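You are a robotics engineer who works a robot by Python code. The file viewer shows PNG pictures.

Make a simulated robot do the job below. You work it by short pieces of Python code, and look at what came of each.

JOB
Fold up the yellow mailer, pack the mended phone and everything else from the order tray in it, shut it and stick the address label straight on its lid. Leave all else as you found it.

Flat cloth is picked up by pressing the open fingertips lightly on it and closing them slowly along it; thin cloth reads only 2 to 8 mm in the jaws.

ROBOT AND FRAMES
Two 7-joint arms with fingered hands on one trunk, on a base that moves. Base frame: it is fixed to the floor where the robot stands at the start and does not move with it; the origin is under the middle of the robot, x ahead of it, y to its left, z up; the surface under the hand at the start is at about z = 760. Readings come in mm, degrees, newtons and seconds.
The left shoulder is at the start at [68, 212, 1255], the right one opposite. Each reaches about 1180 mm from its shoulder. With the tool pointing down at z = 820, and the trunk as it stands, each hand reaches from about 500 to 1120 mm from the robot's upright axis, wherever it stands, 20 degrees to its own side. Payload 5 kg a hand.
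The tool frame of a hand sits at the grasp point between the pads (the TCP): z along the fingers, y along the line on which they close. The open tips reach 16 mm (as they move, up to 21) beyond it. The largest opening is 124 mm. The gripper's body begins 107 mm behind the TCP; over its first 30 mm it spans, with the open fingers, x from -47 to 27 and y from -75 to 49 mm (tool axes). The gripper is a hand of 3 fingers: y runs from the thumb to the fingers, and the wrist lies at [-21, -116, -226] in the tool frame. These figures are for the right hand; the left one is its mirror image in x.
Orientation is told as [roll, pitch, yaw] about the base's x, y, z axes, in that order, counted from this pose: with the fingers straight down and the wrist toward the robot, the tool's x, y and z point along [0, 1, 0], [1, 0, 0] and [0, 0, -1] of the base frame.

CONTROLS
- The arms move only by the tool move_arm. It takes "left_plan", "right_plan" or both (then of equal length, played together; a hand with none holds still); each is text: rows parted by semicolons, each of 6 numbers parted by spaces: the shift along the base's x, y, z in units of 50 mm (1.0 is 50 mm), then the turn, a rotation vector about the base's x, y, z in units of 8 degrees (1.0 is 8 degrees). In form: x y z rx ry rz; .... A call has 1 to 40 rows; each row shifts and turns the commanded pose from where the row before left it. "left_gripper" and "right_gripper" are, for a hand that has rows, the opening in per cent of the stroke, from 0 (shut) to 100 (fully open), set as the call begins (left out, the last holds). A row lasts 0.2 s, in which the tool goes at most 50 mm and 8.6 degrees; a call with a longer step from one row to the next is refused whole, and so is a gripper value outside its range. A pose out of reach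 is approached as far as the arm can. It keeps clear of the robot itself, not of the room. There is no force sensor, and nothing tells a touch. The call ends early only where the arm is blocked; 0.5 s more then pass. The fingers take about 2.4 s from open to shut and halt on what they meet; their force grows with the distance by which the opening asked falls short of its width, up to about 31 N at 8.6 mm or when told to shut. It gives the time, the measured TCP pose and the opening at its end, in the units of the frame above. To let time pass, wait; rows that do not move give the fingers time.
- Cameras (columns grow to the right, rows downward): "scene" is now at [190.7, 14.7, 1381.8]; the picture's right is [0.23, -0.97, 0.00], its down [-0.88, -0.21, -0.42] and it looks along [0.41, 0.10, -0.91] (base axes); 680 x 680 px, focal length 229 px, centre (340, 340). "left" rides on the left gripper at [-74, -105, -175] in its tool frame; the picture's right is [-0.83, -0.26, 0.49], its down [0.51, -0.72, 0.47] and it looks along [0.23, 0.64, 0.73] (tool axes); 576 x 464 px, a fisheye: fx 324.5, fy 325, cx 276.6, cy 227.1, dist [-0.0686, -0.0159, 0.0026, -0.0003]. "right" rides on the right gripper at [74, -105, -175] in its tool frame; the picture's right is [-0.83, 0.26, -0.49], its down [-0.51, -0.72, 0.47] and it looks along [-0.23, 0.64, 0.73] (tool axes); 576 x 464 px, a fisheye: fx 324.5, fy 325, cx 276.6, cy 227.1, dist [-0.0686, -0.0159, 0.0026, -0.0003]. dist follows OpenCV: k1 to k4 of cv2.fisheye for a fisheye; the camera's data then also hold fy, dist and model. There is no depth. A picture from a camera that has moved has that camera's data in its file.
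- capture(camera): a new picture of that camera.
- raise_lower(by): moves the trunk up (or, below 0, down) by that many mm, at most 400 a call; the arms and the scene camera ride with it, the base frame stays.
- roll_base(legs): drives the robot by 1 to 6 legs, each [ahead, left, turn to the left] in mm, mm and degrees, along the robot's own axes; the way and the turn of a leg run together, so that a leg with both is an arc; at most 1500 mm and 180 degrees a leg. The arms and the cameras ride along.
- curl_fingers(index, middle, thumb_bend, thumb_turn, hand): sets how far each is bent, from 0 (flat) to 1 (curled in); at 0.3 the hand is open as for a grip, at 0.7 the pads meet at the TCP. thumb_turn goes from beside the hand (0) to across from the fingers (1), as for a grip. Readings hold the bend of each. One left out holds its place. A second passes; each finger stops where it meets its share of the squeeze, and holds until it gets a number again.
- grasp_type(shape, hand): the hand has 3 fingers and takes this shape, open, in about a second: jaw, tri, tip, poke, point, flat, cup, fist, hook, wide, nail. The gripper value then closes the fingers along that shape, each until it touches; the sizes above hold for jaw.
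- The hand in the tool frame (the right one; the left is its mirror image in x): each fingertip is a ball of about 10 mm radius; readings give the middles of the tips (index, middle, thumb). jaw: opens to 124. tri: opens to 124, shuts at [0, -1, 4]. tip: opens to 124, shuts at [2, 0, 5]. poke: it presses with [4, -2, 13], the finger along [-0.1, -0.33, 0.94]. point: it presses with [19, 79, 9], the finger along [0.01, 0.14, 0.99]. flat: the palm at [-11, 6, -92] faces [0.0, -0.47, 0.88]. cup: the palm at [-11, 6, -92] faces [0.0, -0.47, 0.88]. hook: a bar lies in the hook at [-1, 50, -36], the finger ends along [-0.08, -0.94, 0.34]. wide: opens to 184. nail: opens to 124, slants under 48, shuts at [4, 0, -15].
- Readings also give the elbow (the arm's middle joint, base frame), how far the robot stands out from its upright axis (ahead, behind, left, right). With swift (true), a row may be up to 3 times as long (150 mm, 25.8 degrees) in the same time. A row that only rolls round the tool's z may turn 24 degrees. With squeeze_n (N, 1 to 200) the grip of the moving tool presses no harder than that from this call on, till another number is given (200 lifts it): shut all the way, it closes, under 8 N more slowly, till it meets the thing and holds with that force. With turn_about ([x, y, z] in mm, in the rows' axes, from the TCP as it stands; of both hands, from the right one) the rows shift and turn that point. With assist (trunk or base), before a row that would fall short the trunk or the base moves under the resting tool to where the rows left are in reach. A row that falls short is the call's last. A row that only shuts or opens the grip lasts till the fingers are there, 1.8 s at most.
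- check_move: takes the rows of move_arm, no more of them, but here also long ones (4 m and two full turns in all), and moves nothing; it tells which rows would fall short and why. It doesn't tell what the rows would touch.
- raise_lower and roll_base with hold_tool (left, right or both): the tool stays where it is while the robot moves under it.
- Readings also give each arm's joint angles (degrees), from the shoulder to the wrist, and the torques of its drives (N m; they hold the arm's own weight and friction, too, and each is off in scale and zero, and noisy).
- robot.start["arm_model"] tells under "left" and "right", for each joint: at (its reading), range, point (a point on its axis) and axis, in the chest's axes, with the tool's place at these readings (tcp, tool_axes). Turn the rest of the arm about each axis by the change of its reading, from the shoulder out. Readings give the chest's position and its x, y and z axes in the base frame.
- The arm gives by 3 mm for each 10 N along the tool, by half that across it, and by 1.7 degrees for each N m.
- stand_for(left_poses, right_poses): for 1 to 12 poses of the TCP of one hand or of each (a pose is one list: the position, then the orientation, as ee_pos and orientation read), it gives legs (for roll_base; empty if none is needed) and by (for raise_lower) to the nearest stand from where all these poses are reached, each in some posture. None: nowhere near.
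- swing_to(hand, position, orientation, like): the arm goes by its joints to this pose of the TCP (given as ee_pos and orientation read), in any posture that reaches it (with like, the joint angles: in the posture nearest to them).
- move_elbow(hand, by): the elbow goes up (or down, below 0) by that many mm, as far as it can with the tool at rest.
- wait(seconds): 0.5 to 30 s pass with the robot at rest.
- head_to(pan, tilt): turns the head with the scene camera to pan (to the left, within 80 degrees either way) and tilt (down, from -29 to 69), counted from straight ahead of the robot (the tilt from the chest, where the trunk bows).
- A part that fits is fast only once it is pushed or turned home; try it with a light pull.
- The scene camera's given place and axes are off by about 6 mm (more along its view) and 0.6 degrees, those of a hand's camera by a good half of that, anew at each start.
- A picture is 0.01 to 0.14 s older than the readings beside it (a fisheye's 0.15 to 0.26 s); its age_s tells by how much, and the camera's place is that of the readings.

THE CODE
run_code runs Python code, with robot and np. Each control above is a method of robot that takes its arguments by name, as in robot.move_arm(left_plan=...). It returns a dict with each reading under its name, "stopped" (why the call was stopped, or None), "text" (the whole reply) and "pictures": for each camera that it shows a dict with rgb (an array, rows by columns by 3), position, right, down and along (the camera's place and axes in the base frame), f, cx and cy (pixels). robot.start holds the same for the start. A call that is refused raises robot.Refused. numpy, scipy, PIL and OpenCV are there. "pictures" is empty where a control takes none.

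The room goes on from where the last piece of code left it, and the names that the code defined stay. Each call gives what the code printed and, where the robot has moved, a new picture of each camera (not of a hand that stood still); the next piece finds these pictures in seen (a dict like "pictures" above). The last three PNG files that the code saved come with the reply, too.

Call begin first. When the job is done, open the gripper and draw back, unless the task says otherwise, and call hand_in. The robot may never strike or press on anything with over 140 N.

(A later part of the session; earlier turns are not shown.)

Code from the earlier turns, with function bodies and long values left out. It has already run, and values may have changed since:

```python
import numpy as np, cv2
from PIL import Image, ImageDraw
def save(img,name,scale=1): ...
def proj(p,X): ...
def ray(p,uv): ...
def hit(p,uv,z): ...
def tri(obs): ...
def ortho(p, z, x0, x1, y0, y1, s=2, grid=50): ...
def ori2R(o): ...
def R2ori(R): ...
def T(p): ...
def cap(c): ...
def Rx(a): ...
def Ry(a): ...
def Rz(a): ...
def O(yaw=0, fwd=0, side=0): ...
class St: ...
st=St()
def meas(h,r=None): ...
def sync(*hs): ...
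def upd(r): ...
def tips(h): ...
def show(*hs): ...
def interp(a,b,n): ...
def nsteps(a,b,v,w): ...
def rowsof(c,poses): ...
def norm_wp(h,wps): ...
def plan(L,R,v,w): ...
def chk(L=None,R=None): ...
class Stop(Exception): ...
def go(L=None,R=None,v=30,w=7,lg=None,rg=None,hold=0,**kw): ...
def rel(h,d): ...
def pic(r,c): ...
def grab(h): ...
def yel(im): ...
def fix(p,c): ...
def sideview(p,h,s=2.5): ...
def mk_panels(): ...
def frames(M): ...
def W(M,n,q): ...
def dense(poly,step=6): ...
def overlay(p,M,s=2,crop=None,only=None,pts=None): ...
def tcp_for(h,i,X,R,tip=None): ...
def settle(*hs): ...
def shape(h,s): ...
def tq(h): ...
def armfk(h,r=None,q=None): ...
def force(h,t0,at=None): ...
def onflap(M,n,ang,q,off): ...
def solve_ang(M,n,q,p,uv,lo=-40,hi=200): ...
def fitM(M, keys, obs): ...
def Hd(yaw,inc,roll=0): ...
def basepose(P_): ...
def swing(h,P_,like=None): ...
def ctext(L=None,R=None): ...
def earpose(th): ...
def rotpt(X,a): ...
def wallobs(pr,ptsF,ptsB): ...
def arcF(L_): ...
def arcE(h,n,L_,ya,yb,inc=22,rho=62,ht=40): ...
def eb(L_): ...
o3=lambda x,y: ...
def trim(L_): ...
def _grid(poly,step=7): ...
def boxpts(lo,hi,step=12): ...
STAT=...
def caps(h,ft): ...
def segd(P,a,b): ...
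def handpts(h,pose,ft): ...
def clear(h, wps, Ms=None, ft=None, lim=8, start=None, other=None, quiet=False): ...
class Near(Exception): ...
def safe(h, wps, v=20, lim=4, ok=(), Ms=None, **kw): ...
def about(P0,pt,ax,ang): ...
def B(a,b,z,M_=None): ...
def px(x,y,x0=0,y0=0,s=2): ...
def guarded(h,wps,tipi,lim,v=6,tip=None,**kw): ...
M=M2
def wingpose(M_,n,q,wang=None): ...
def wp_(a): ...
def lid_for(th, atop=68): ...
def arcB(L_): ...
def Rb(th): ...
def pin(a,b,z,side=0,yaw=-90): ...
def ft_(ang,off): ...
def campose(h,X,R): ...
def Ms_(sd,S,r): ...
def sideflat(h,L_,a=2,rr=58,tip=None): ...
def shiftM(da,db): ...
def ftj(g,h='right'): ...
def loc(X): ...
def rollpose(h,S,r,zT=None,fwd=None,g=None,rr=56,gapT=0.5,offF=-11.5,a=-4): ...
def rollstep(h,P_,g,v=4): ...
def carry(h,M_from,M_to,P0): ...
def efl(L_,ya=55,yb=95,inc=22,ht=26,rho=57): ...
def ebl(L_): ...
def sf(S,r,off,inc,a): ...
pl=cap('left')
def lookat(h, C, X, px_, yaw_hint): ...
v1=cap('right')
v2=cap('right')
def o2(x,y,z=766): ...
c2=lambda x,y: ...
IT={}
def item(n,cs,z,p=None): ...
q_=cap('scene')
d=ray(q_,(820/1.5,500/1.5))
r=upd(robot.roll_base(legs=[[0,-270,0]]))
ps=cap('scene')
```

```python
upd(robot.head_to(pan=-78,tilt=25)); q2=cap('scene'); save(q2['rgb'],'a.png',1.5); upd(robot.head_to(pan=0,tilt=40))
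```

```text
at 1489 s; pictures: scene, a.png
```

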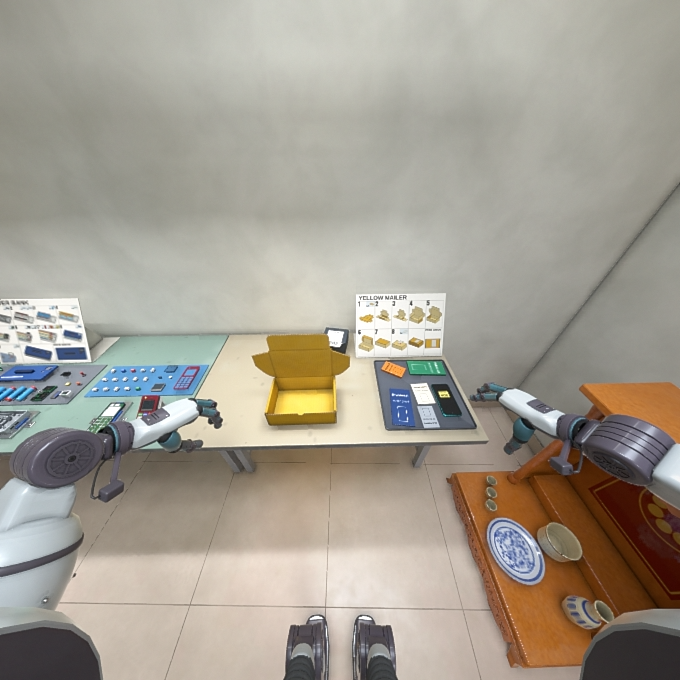

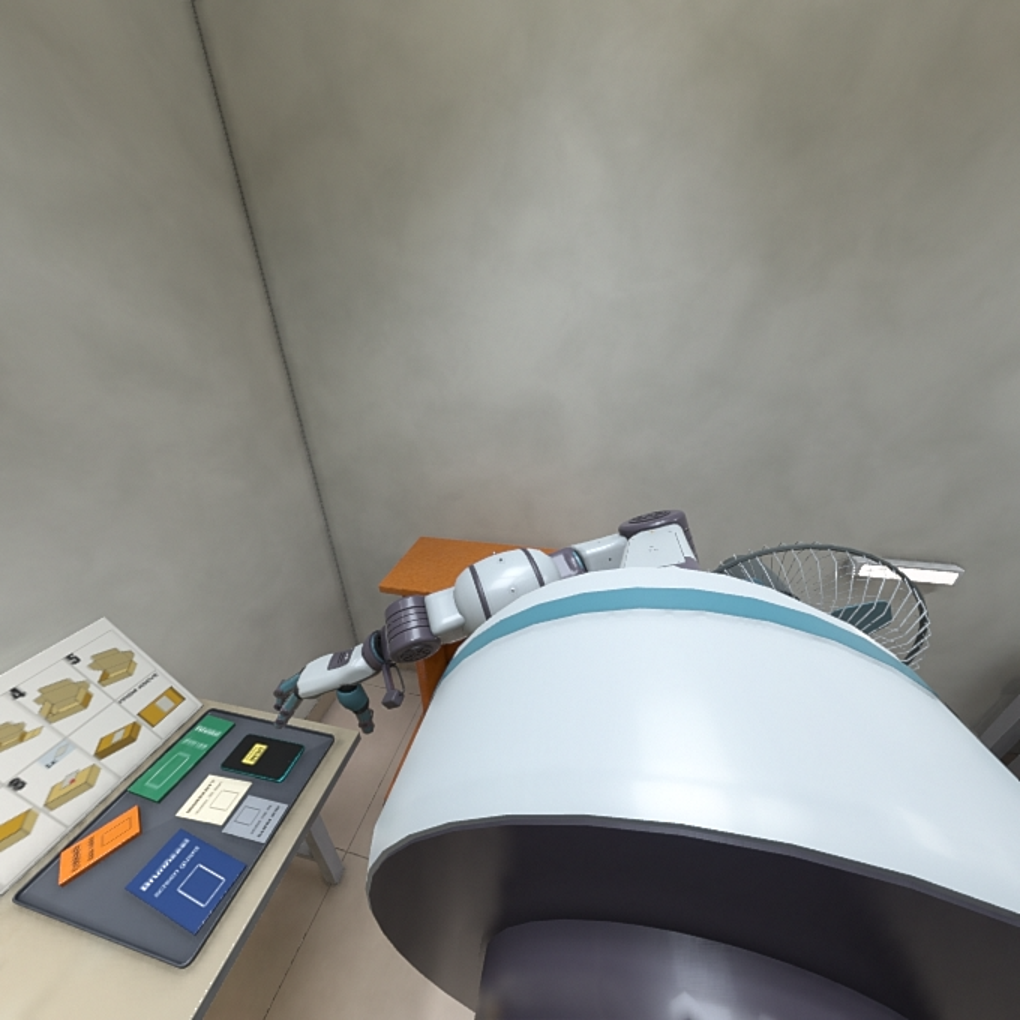

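```python
for n,a,b in [('top',(835,436),(812,545)),('right',(927,500),(930,625)),('blade',(776,470),(758,568))]:
    print(n,tri([(q_,np.array(a)/1.5),(q2,np.array(b)/1.5)]))
d=ray(q2,(715/1.5,572/1.5)); print([np.round(q2['position']+d*t) for t in(700,800,900,1000)])
```

```text
top (array([-662.6, -758.2, 1262.3]), [array([ 0.4, -0.2]), array([-0.4,  0.2])])
right (array([-834.5, -701.1, 1171. ]), [array([-1.6,  0.6]), array([ 1.8, -0.6])])
blade (array([-638.6, -855.6, 1134.9]), [array([ 4.6, -2.2]), array([-4.8,  2.7])])
[array([-503., -703., 1221.]), array([-538., -782., 1171.]), array([-573., -862., 1121.]), array([-608., -941., 1071.])]
at 1489 s; pictures: none, as the robot has not moved
```

```python
STAT['tray']=boxpts((230,-548,768),(587,-208,771),10)
def rect(n,z=None):
    I=IT[n]; Q=Rz(I['ang']); return np.array([np.r_[I['c'],z or I['z']]+Q@[sx*I['L']/2,sy*I['W']/2,0] for sx,sy in((1,1),(1,-1),(-1,-1),(-1,1))])
def ovl(p,names,s=2,crop=None,pts=None,M_=None):
    im=Image.fromarray(overlay(p,M_,s=s,pts=pts)); d=ImageDraw.Draw(im,'RGBA')
    for n in names:
        uv=(proj(p,dense(rect(n)))+.5)*s-.5
        for a,b in zip(uv[:-1],uv[1:]):
            if max(abs(a).max(),abs(b).max())<3000: d.line([tuple(a),tuple(b)],fill=(255,0,255,200))
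    if crop: im=im.crop([c*s for c in crop])
    return np.array(im)
Rc=O(-1.3,6)
w=[((330,-450,930),Rc),((505,-444,840),Rc)]
clear('right',w,lim=30)
safe('right',w,v=22,lim=10); go(R=rel('right',[0,0,0]),rg=90,hold=3); show('right')
pr=cap('right'); save(ovl(pr,IT,pts=tips('right')),'a.png',1)
```

```text
right near: {}
right pos [ 503.5 -443.8  839.8] err [-1.5  0.2 -0.2] rerr [-0.1  0.  -0. ] gap 110.7 tips [[569.1, -436.0, 841.3], [568.2, -459.7, 841.2], [438.3, -441.5, 828.3]] q [40.2, 37.4, -30.2, 75.9, 32.2, -50.8, 19.5] elb [ -69.6 -539.2 1064.2]
at 1497 s; pictures: scene, right, a.png
```

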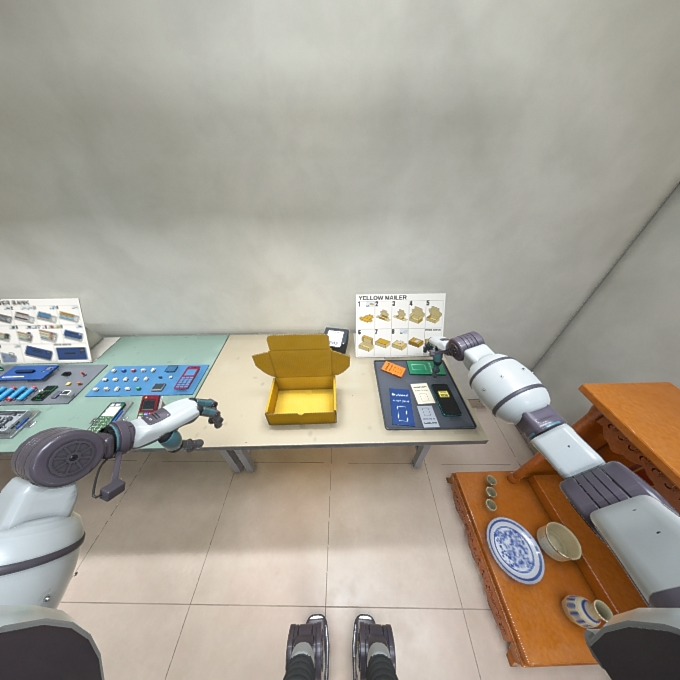

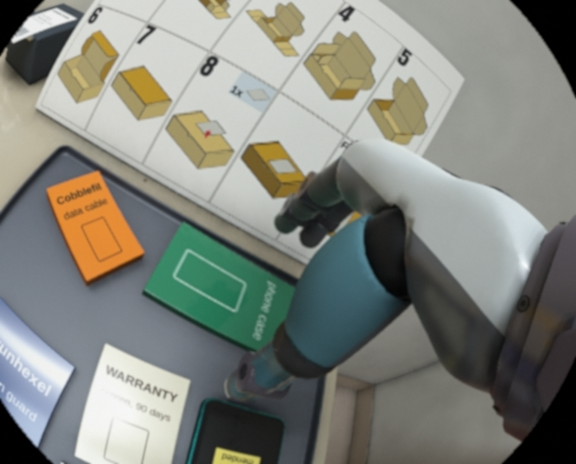

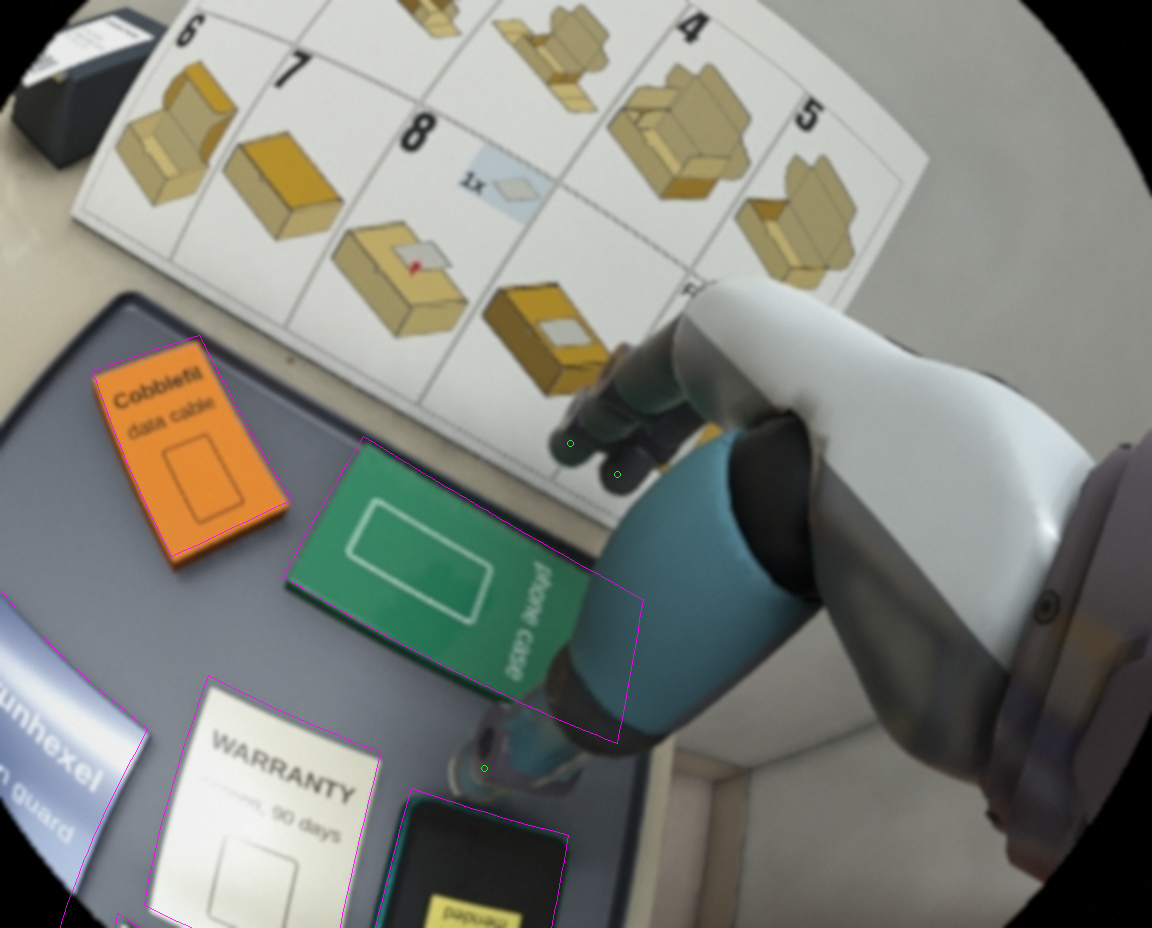

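```python
for n in IT: IT[n]['c']=IT[n]['c']+[-1.5,0]
Rc=O(-1.3,0)
go(R=((528,-441,830),Rc),v=12,rg=28,hold=6)
clear('right',[((528,-441,786),Rc)],lim=30)
go(R=((528,-441,795),Rc),v=6,hold=1); e0_=meas('right')[0]-st.cmd['right'][0]; print(e0_,tips('right'))
for z in (791,788,785.5):
    go(R=((528,-441,z),Rc),v=2,hold=1); print(z,meas('right')[0]-st.cmd['right'][0],tips('right')[:,2])
go(R=rel('right',[-24,0,0]),v=2.5,hold=1); show('right')
go(R=rel('right',[0,0,25]),v=4,hold=1)
pr=cap('right'); ps=cap('scene'); save(ovl(pr,IT,pts=tips('right')),'a.png',1); save(ovl(ps,IT,s=5,crop=(360,330,500,450)),'b.png',1)
```

```text
right near: {'tray/tip0': (1, 0), 'sheet/f1': (22, 0), 'tray/tip1': (0, 0), 'tray/tip2': (3, 0), 'tray/f0': (15, 0), 'table/tip0': (11, 0), 'tray/f1': (14, 0), 'table/tip1': (11, 0), 'tray/th': (19, 0), 'table/tip2': (13, 0), 'table/f0': (26, 0), 'table/f1': (25, 0), 'table/th': (30, 0)}
[-1.3  1.8  1. ] [[ 553.4 -431.8  790.7]
 [ 553.6 -454.7  790.7]
 [ 498.8 -437.7  793. ]]
791 [-0.9  1.3  2. ] [787.7 787.7 790. ]
788 [-0.4  2.1  3.4] [786.1 786.1 788.4]
785.5 [-0.8  2.3  5.3] [785.5 785.4 786.4]
right pos [ 503.7 -438.9  789.6] err [-0.3  2.1  4.1] rerr [ 0.2 -0.6 -0.1] gap 35.4 tips [[528.7, -430.8, 784.9], [530.5, -454.4, 784.5], [475.9, -438.5, 786.5]] q [42.9, 34.7, -32.9, 68.1, 34.9, -51.1, 16.5] elb [ -48.7 -519.2 1059.7]
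at 1507 s; pictures: scene, right, a.png, b.png
```

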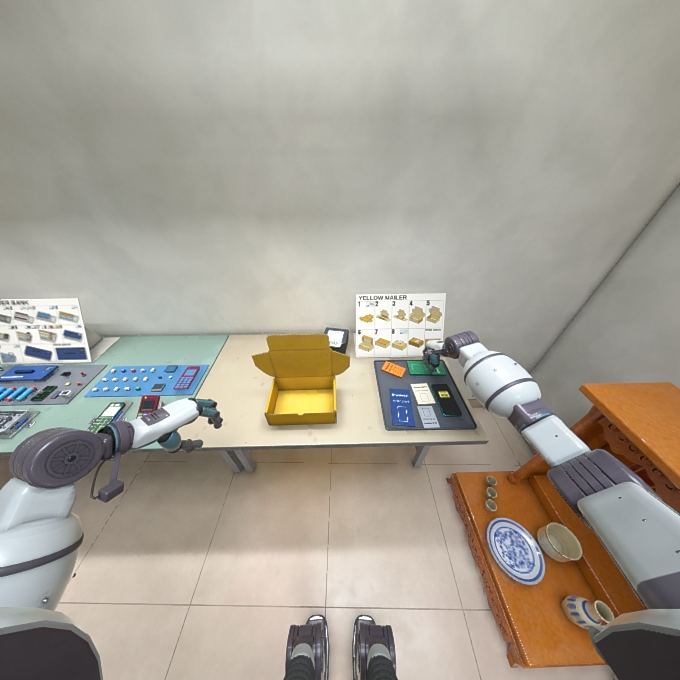

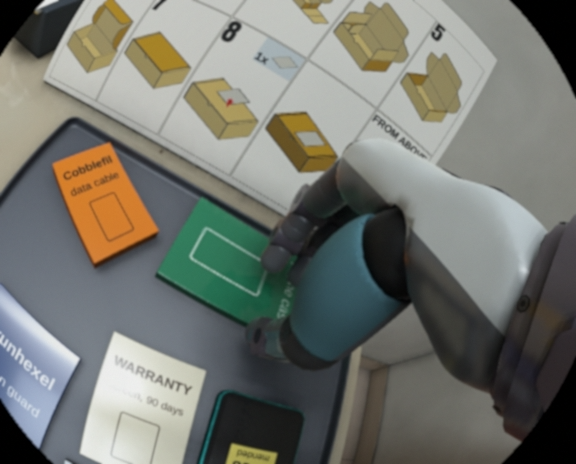

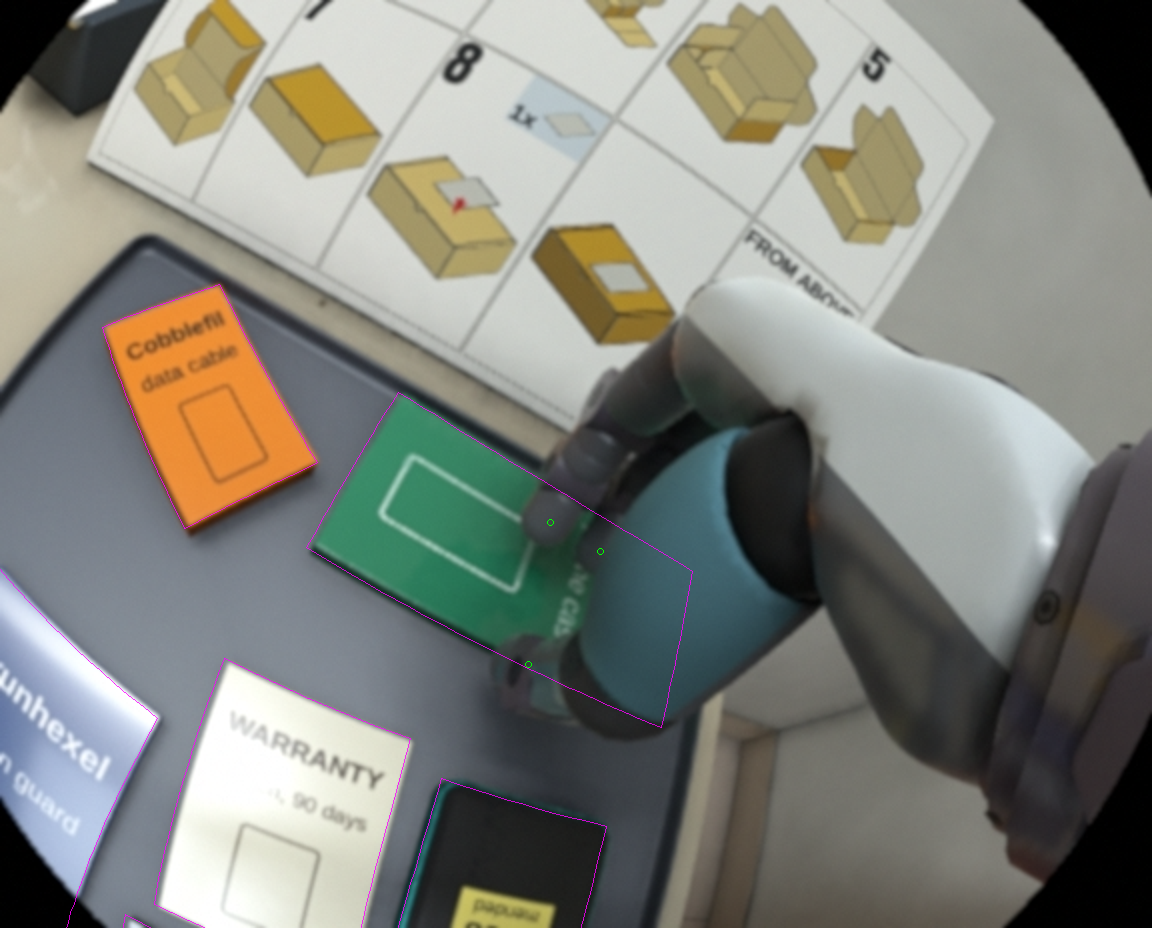

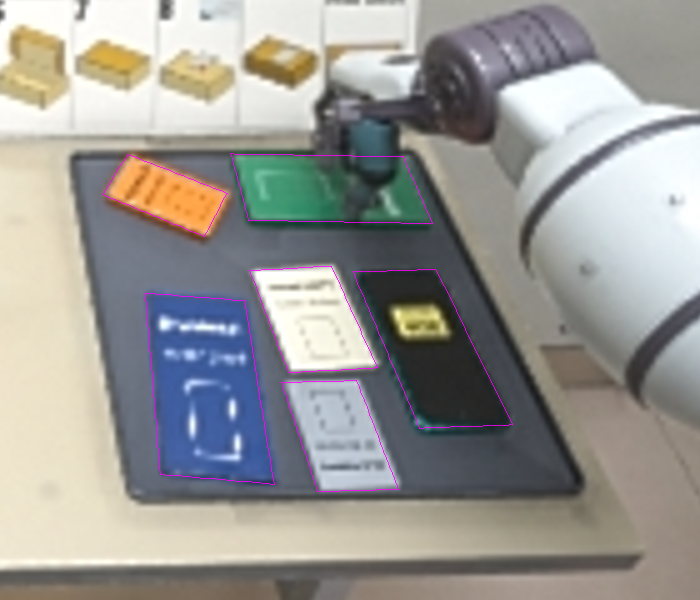

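```python
Rc=O(-1.3,2)
go(R=rel('right',[0,0,0]),rg=75,hold=6); ft=np.array(st.r['right_fingertips']); print(ft)
fm=(ft[0]+ft[1])/2
Pk=lambda u,z: (np.array([u,-445,z])-Rc@fm,Rc)
clear('right',[Pk(583,800),Pk(583,782)],lim=25)
go(R=[Pk(583,800),Pk(583,786)],v=6,hold=1); print(tips('right'))
go(R=Pk(583,781),v=2,hold=1); print(tips('right'),meas('right')[0]-st.cmd['right'][0])
for u,z in ((577,781),(572,780),(566,777),(561,775)):
    go(R=Pk(u,z),v=2,hold=0); print(tips('right')[:2].mean(0),meas('right')[0]-st.cmd['right'][0])
pr=cap('right'); ps=cap('scene'); save(ovl(pr,IT,pts=tips('right')),'a.png',1); save(ovl(ps,IT,s=5,crop=(360,330,500,450)),'b.png',1)
```

```text
[[  8.9  55.9   5. ]
 [-14.2  55.8   5.5]
 [  0.2 -58.3   3. ]]
right near: {'tray/tip0': (3, 1), 'tray/tip1': (2, 1), 'tray/tip2': (0, 1), 'sheet/f1': (9, 1), 'sheet/tip1': (11, 1), 'sheet/f0': (14, 1), 'sheet/tip0': (14, 1), 'table/tip0': (12, 1), 'table/tip1': (12, 1), 'table/tip2': (10, 1), 'tray/f0': (19, 1), 'tray/f1': (19, 1), 'tray/th': (18, 1)}
[[ 581.8 -431.5  788.5]
 [ 581.3 -454.6  787.9]
 [ 467.5 -437.8  787.3]]
[[ 581.5 -433.   783.1]
 [ 581.  -456.1  782.5]
 [ 467.2 -439.3  781.7]] [-1.7  0.3  2.1]
[ 575.4 -443.1  782.7] [-1.6  1.8  2. ]
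[ 572.5 -443.6  783.2] [0.5 1.3 3.3]
[ 566.9 -444.6  781.3] [-0.8  1.   3.8]
[ 560.7 -446.3  779.5] [-0.6  0.4  3.9]
at 1516 s; pictures: scene, right, a.png, b.png
```

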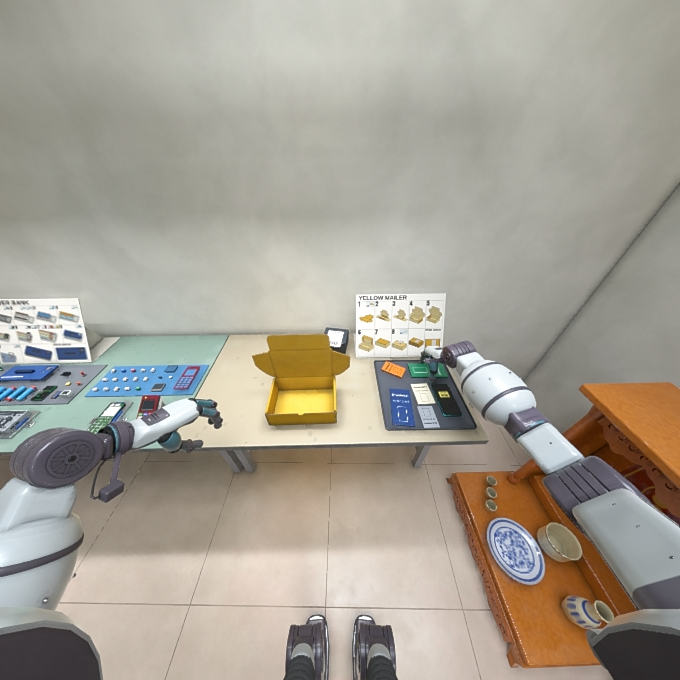

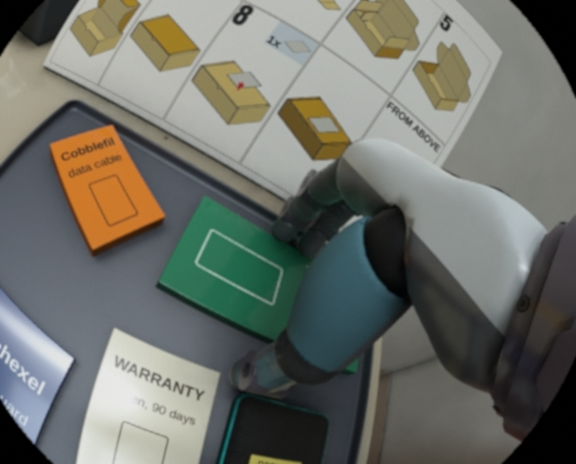

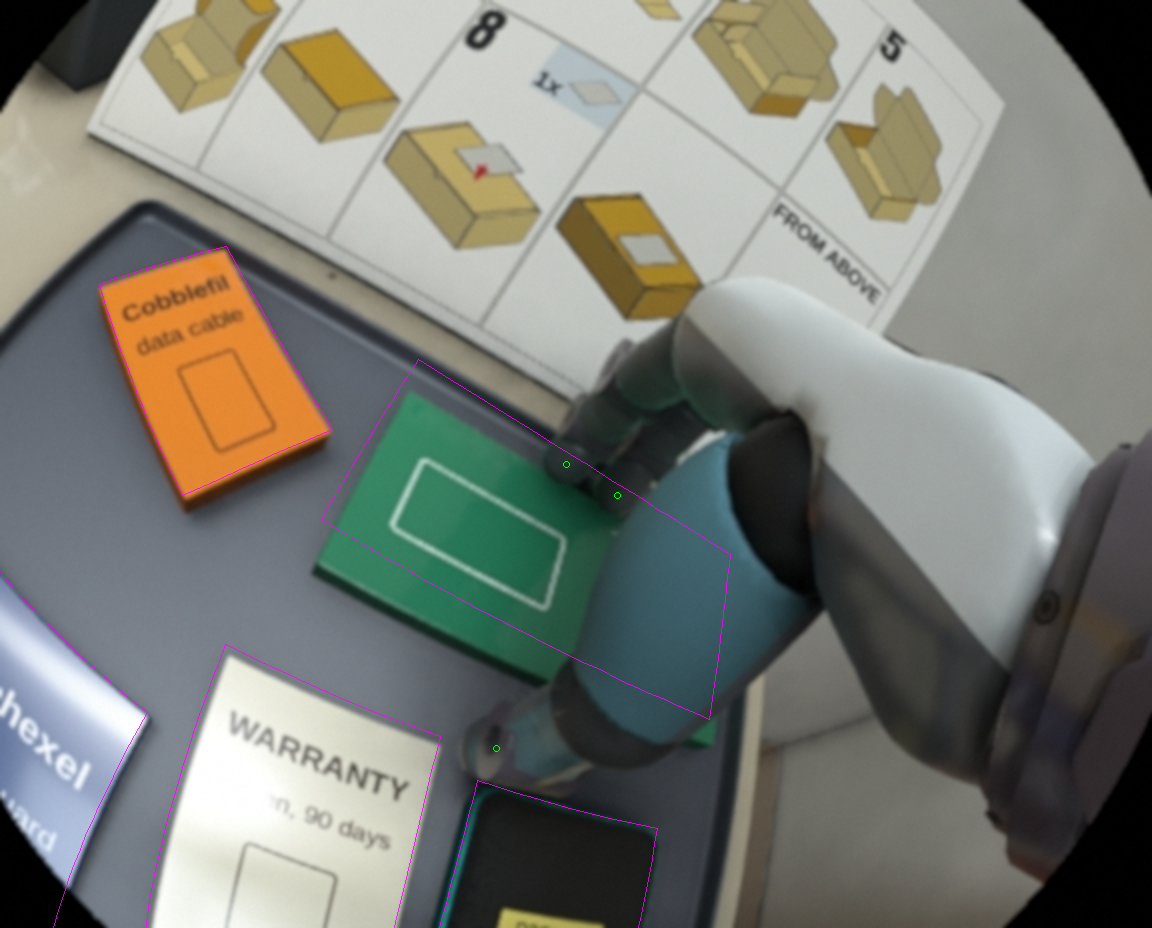

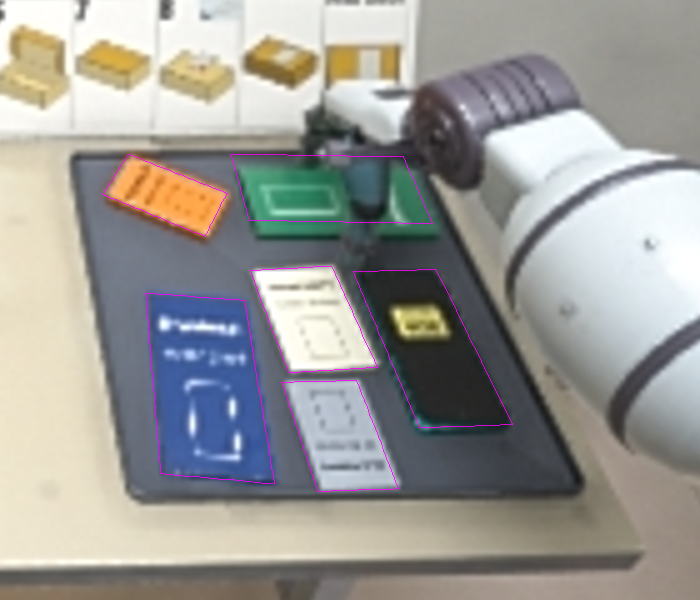

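```python
IT['case']['c']=IT['case']['c']+[-18.5,0]
Rc=O(-1.3,-0.8)
go(R=((511,-441.5,788),Rc),v=3,rg=70,hold=2); print(tips('right'),meas('right')[0]-st.cmd['right'][0])
for z in (783,780,777):
    go(R=((511,-441.5,z),Rc),v=2,hold=1); print(z,meas('right')[0]-st.cmd['right'][0],tips('right')[:,2])
go(R=((511,-441.5,779.5),Rc),v=2)
go(R=rel('right',[0,0,0]),rg=50,hold=6,squeeze_n=14); print(st.r['right_finger_gap'],tips('right'))
go(R=rel('right',[0,0,20]),v=3,hold=2); print(st.r['right_finger_gap'],tips('right'))
pr=cap('right'); ps=cap('scene'); pl=cap('left'); save(ovl(pr,IT,pts=tips('right')),'a.png',1); save(ovl(ps,IT,s=5,crop=(360,330,500,450)),'b.png',1)
```

```text
[[ 560.6 -433.9  784.7]
 [ 560.9 -458.2  784.7]
 [ 454.  -439.9  787.6]] [-3.2  0.6  2. ]
783 [-0.3  0.7  2.8] [780.5 780.5 783.4]
780 [-1.  -0.3  2.1] [776.8 776.8 779.7]
777 [-1.2  0.2  2. ] [773.8 774.4 776.4]
73.4 [[ 557.8 -434.1  775.1]
 [ 557.7 -456.8  775. ]
 [ 463.8 -439.9  778.2]]
63.0 [[ 550.6 -431.9  796.8]
 [ 552.1 -455.4  796.4]
 [ 469.4 -439.1  798.4]]
at 1525 s; pictures: scene, right, a.png, b.png
```

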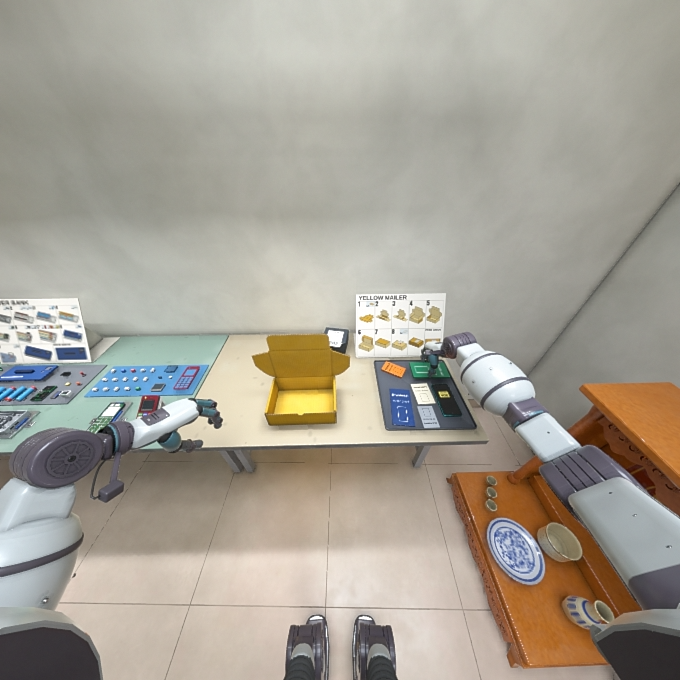

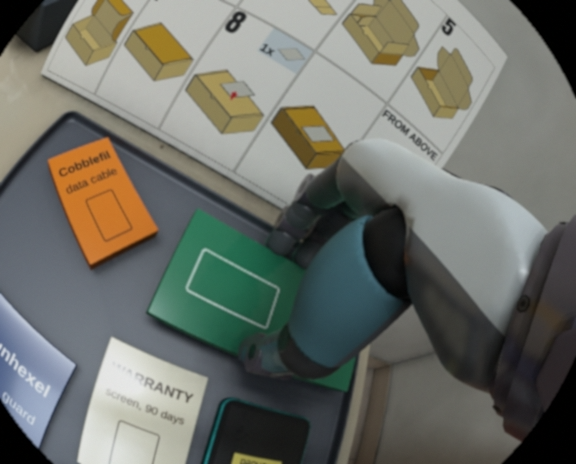

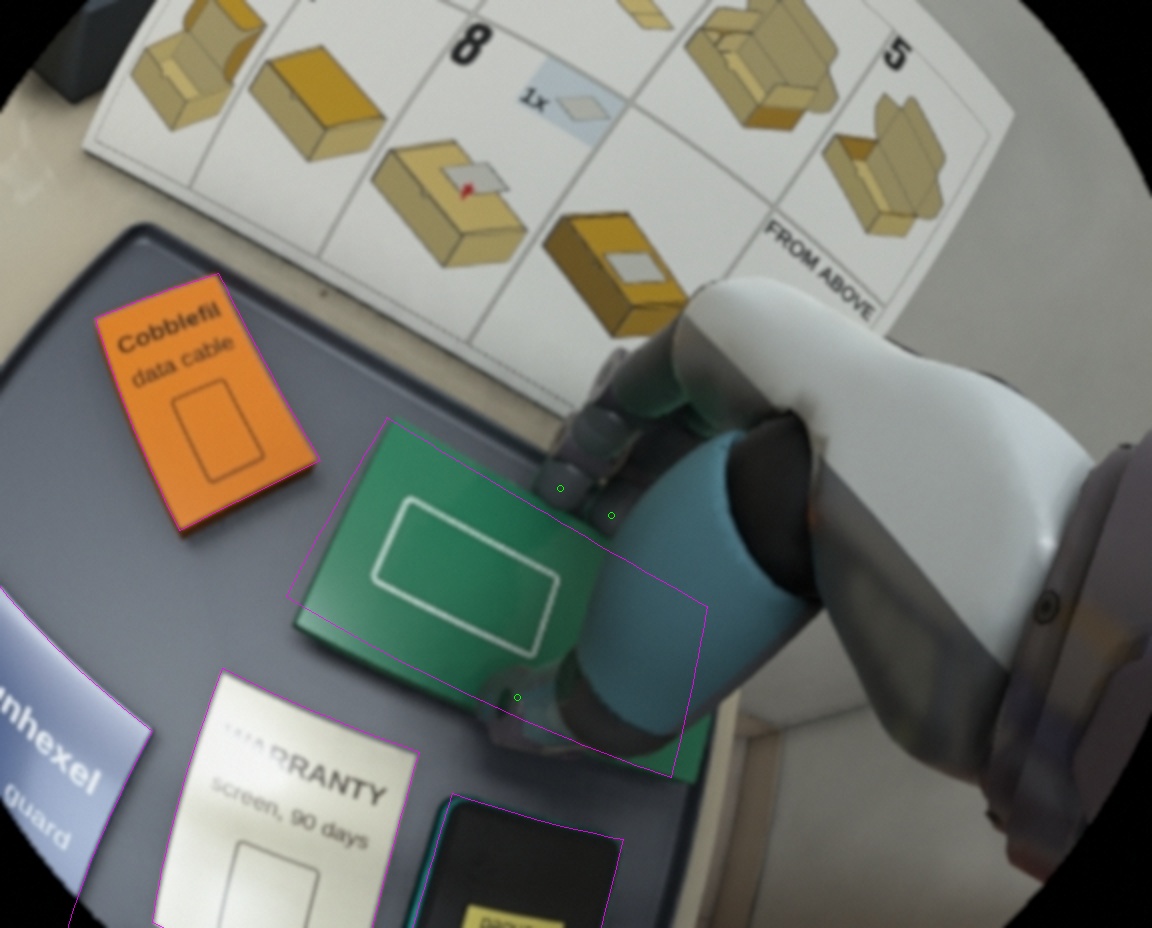

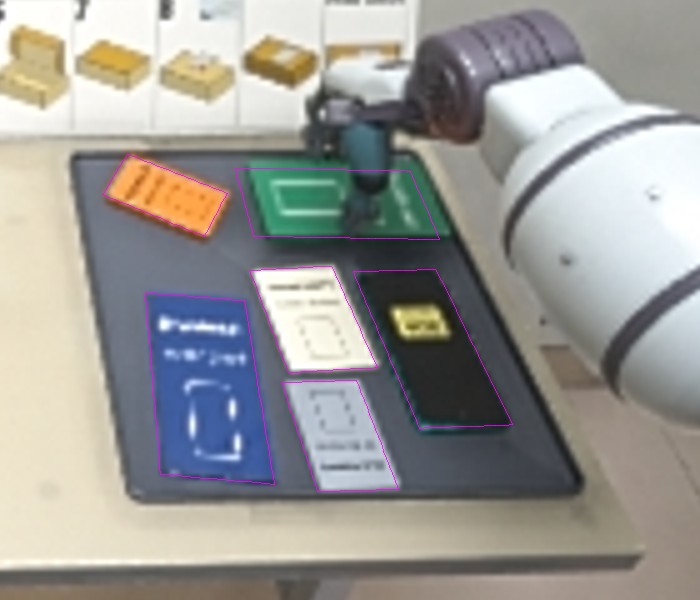

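```python
save(ovl(pl,IT,s=8,crop=(350,45,500,130),pts=tips('right')),'c.png',1)
for n,a,b in [('far L',px(397,417),px(248,160,360,330,5)),('near L',px(298,620),px(259,233,360,330,5)),('near R',px(693,782),px(450,236,360,330,5))]:
    print(n,tri([(pr,a),(ps,b)]))
print(st.r['right_bend'],st.r['right_finger_gap'])
save(overlay(pr,None,s=4,crop=(130,180,380,410)),'a.png',1)
```

```text
far L (array([ 537.4, -366.4,  803. ]), [array([ 0. , -0.5]), array([0., 0.])])
near L (array([ 466.6, -366.1,  783.3]), [array([-2.3, -4.3]), array([0.6, 0.3])])
near R (array([ 467.9, -530.5,  780.3]), [array([-0.1,  0. ]), array([ 0., -0.])])
[0.5, 0.49, 0.51, 1.0] 63.0
at 1525 s; pictures: c.png, a.png
```

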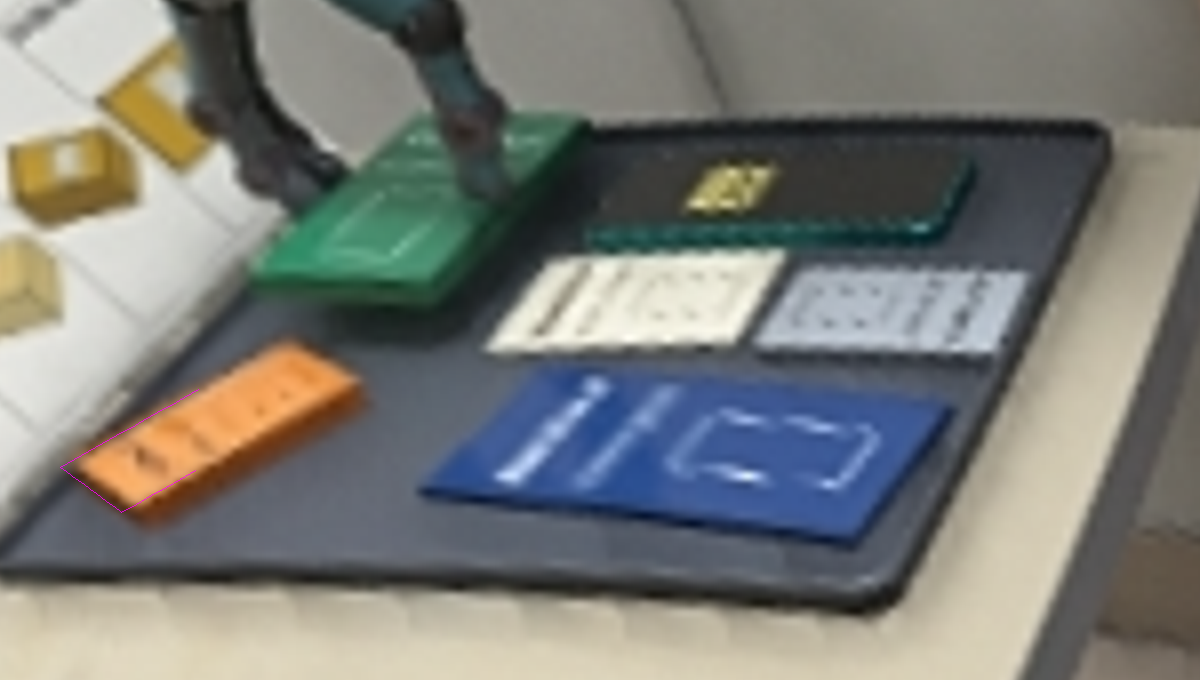

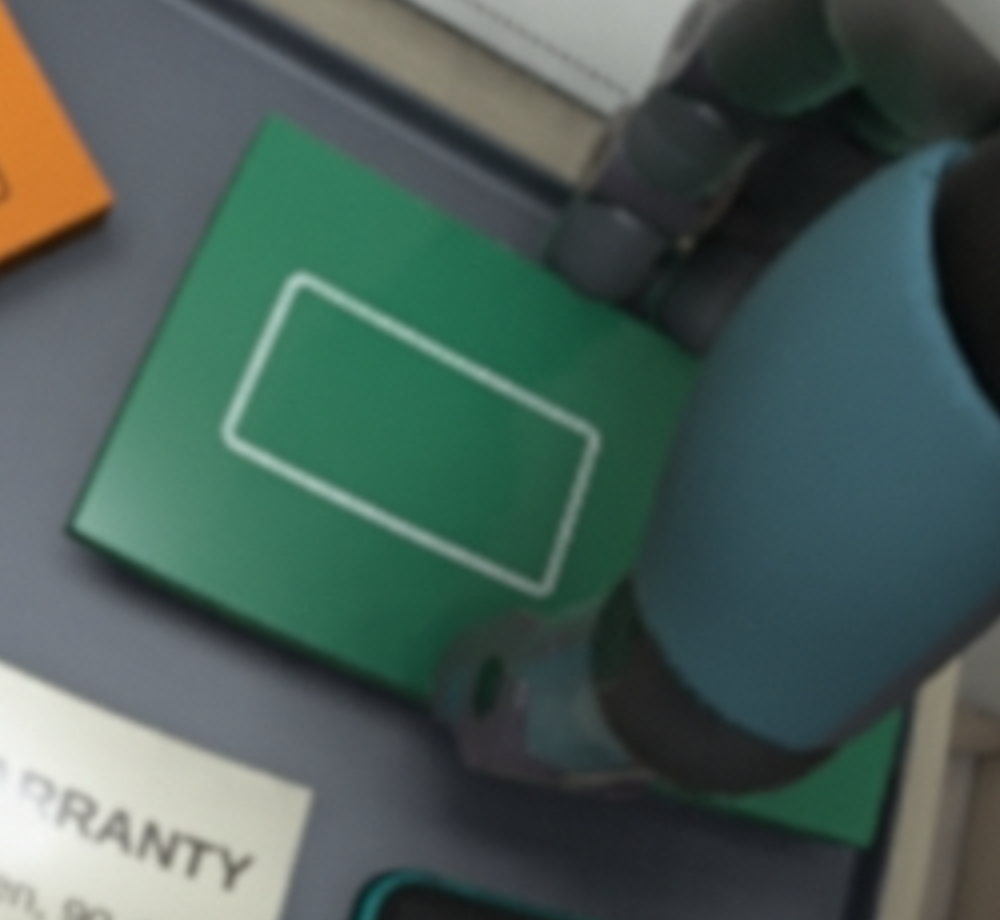

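```python
go(R=rel('right',[0,0,-10]),v=2); go(R=rel('right',[0,0,0]),rg=60,hold=2); go(R=rel('right',[0,0,-7]),v=2); go(R=rel('right',[0,0,0]),rg=72,hold=4)
print(tips('right'))
go(R=rel('right',[0,0,30]),v=5,hold=1)
pr=cap('right'); ps=cap('scene'); save(ovl(pr,IT,pts=tips('right')),'a.png',1); save(ovl(ps,IT,s=5,crop=(360,330,500,450)),'b.png',1)
```

```text
[[ 563.5 -432.1  778.4]
 [ 563.7 -456.8  778.5]
 [ 453.6 -439.   781.9]]
at 1532 s; pictures: scene, right, a.png, b.png
```

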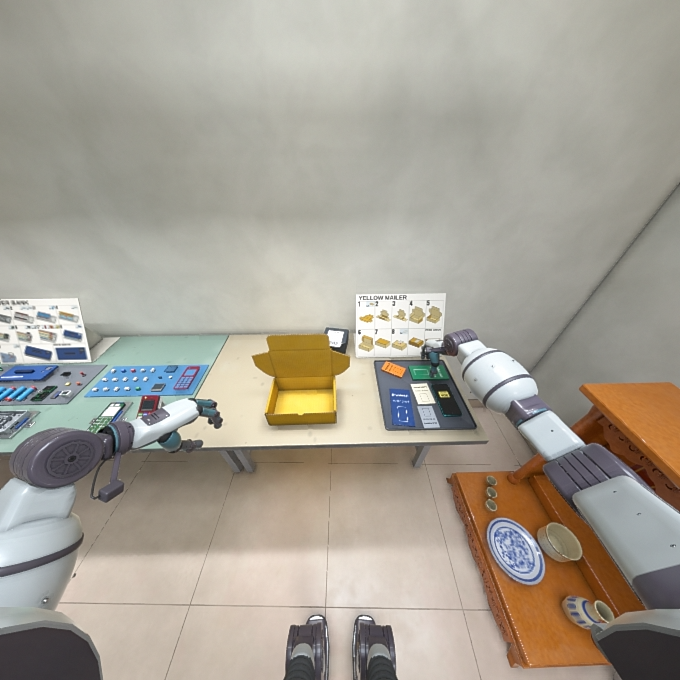

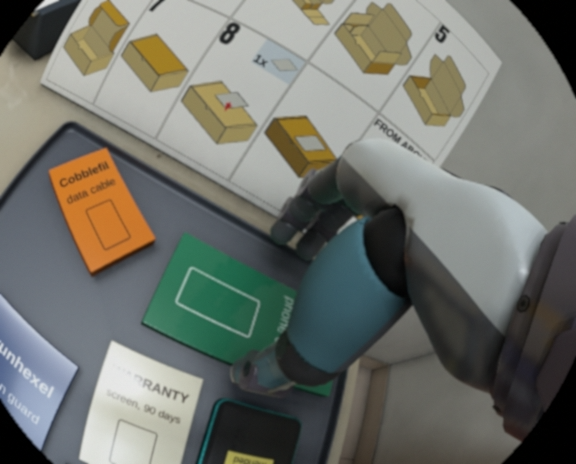

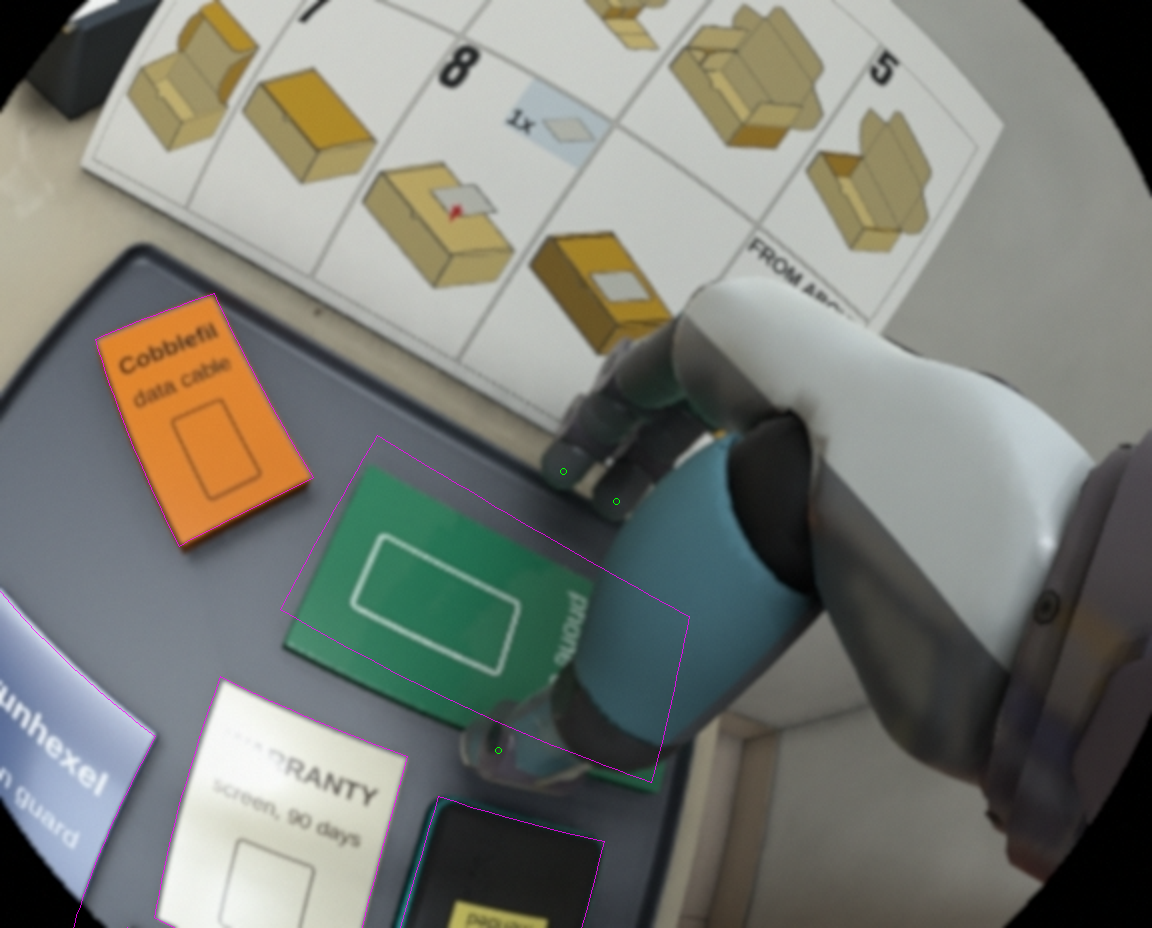

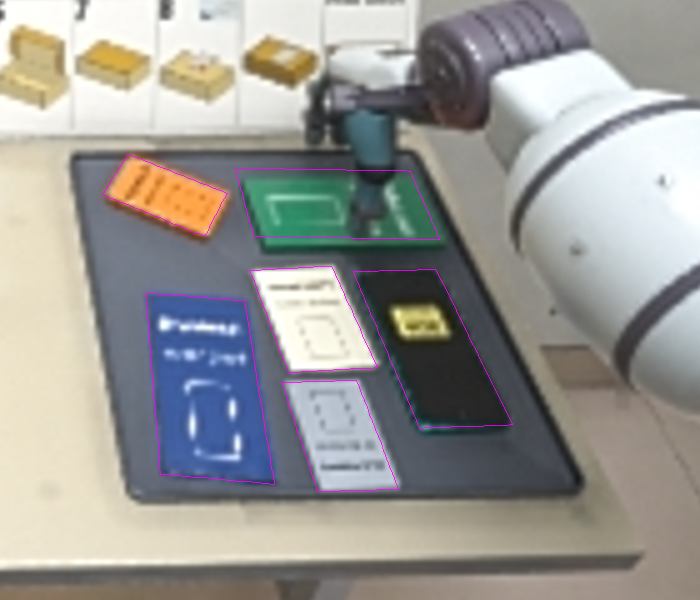

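```python
IT['case']['c']=IT['case']['c']+[-9.5,-4]; print(IT['case'])
def touch(h,xy,R,z0,z1,step=1.5,thr=1.6,tipsum=True):
    k=h[0].upper(); go(**{k:(np.r_[xy,z0],R)},v=4,hold=1); base=(meas(h)[0]-st.cmd[h][0])[2]; z=z0; log=[]
    while z>z1:
        z-=step; go(**{k:(np.r_[xy,z],R)},v=3,hold=0); e=(meas(h)[0]-st.cmd[h][0])[2]; log.append((round(z,1),round(e,1),tips(h)[:,2].round(1).tolist()))
        if e-base>thr: break
    print('base',round(base,1),log); return z
Rc=O(-1.3,1.4); xy=IT['case']['c']+[2.5,3]
go(R=(np.r_[xy,800],Rc),v=6,rg=71,hold=2); print(tips('right'))
z=touch('right',xy,Rc,782,772)
go(R=rel('right',[0,0,0]),rg=55,hold=7,squeeze_n=8); print(st.r['right_finger_gap'],tips('right'))
go(R=rel('right',[0,0,20]),v=3,hold=2); print(st.r['right_finger_gap'],tips('right'))
pr=cap('right'); ps=cap('scene'); pl=cap('left'); save(ovl(pr,IT,pts=tips('right')),'a.png',1); save(overlay(pl,None,s=8,crop=(350,45,500,130)),'c.png',1)
```

```text
{'c': array([ 502.3, -447.8]), 'L': np.float64(161.87806252647974), 'W': np.float64(82.61278993129936), 'ang': np.float64(88.65507639048273), 'z': 774.5}
[[ 555.7 -435.4  796.7]
 [ 555.8 -460.1  797.2]
 [ 445.8 -442.3  796.6]]
base 1.8 [(780.5, np.float64(1.0), [777.4, 777.9, 777.3]), (779.0, np.float64(1.8), [776.8, 777.3, 776.5]), (777.5, np.float64(2.0), [775.4, 775.9, 775.3]), (776.0, np.float64(3.7), [775.4, 775.8, 775.1])]
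73.1 [[ 547.8 -436.3  775.4]
 [ 549.1 -461.4  775.1]
 [ 452.7 -442.7  775.8]]
73.0 [[ 549.6 -435.7  792.4]
 [ 551.2 -460.5  791.7]
 [ 456.1 -442.7  793. ]]
at 1541 s; pictures: scene, right, a.png, c.png
```

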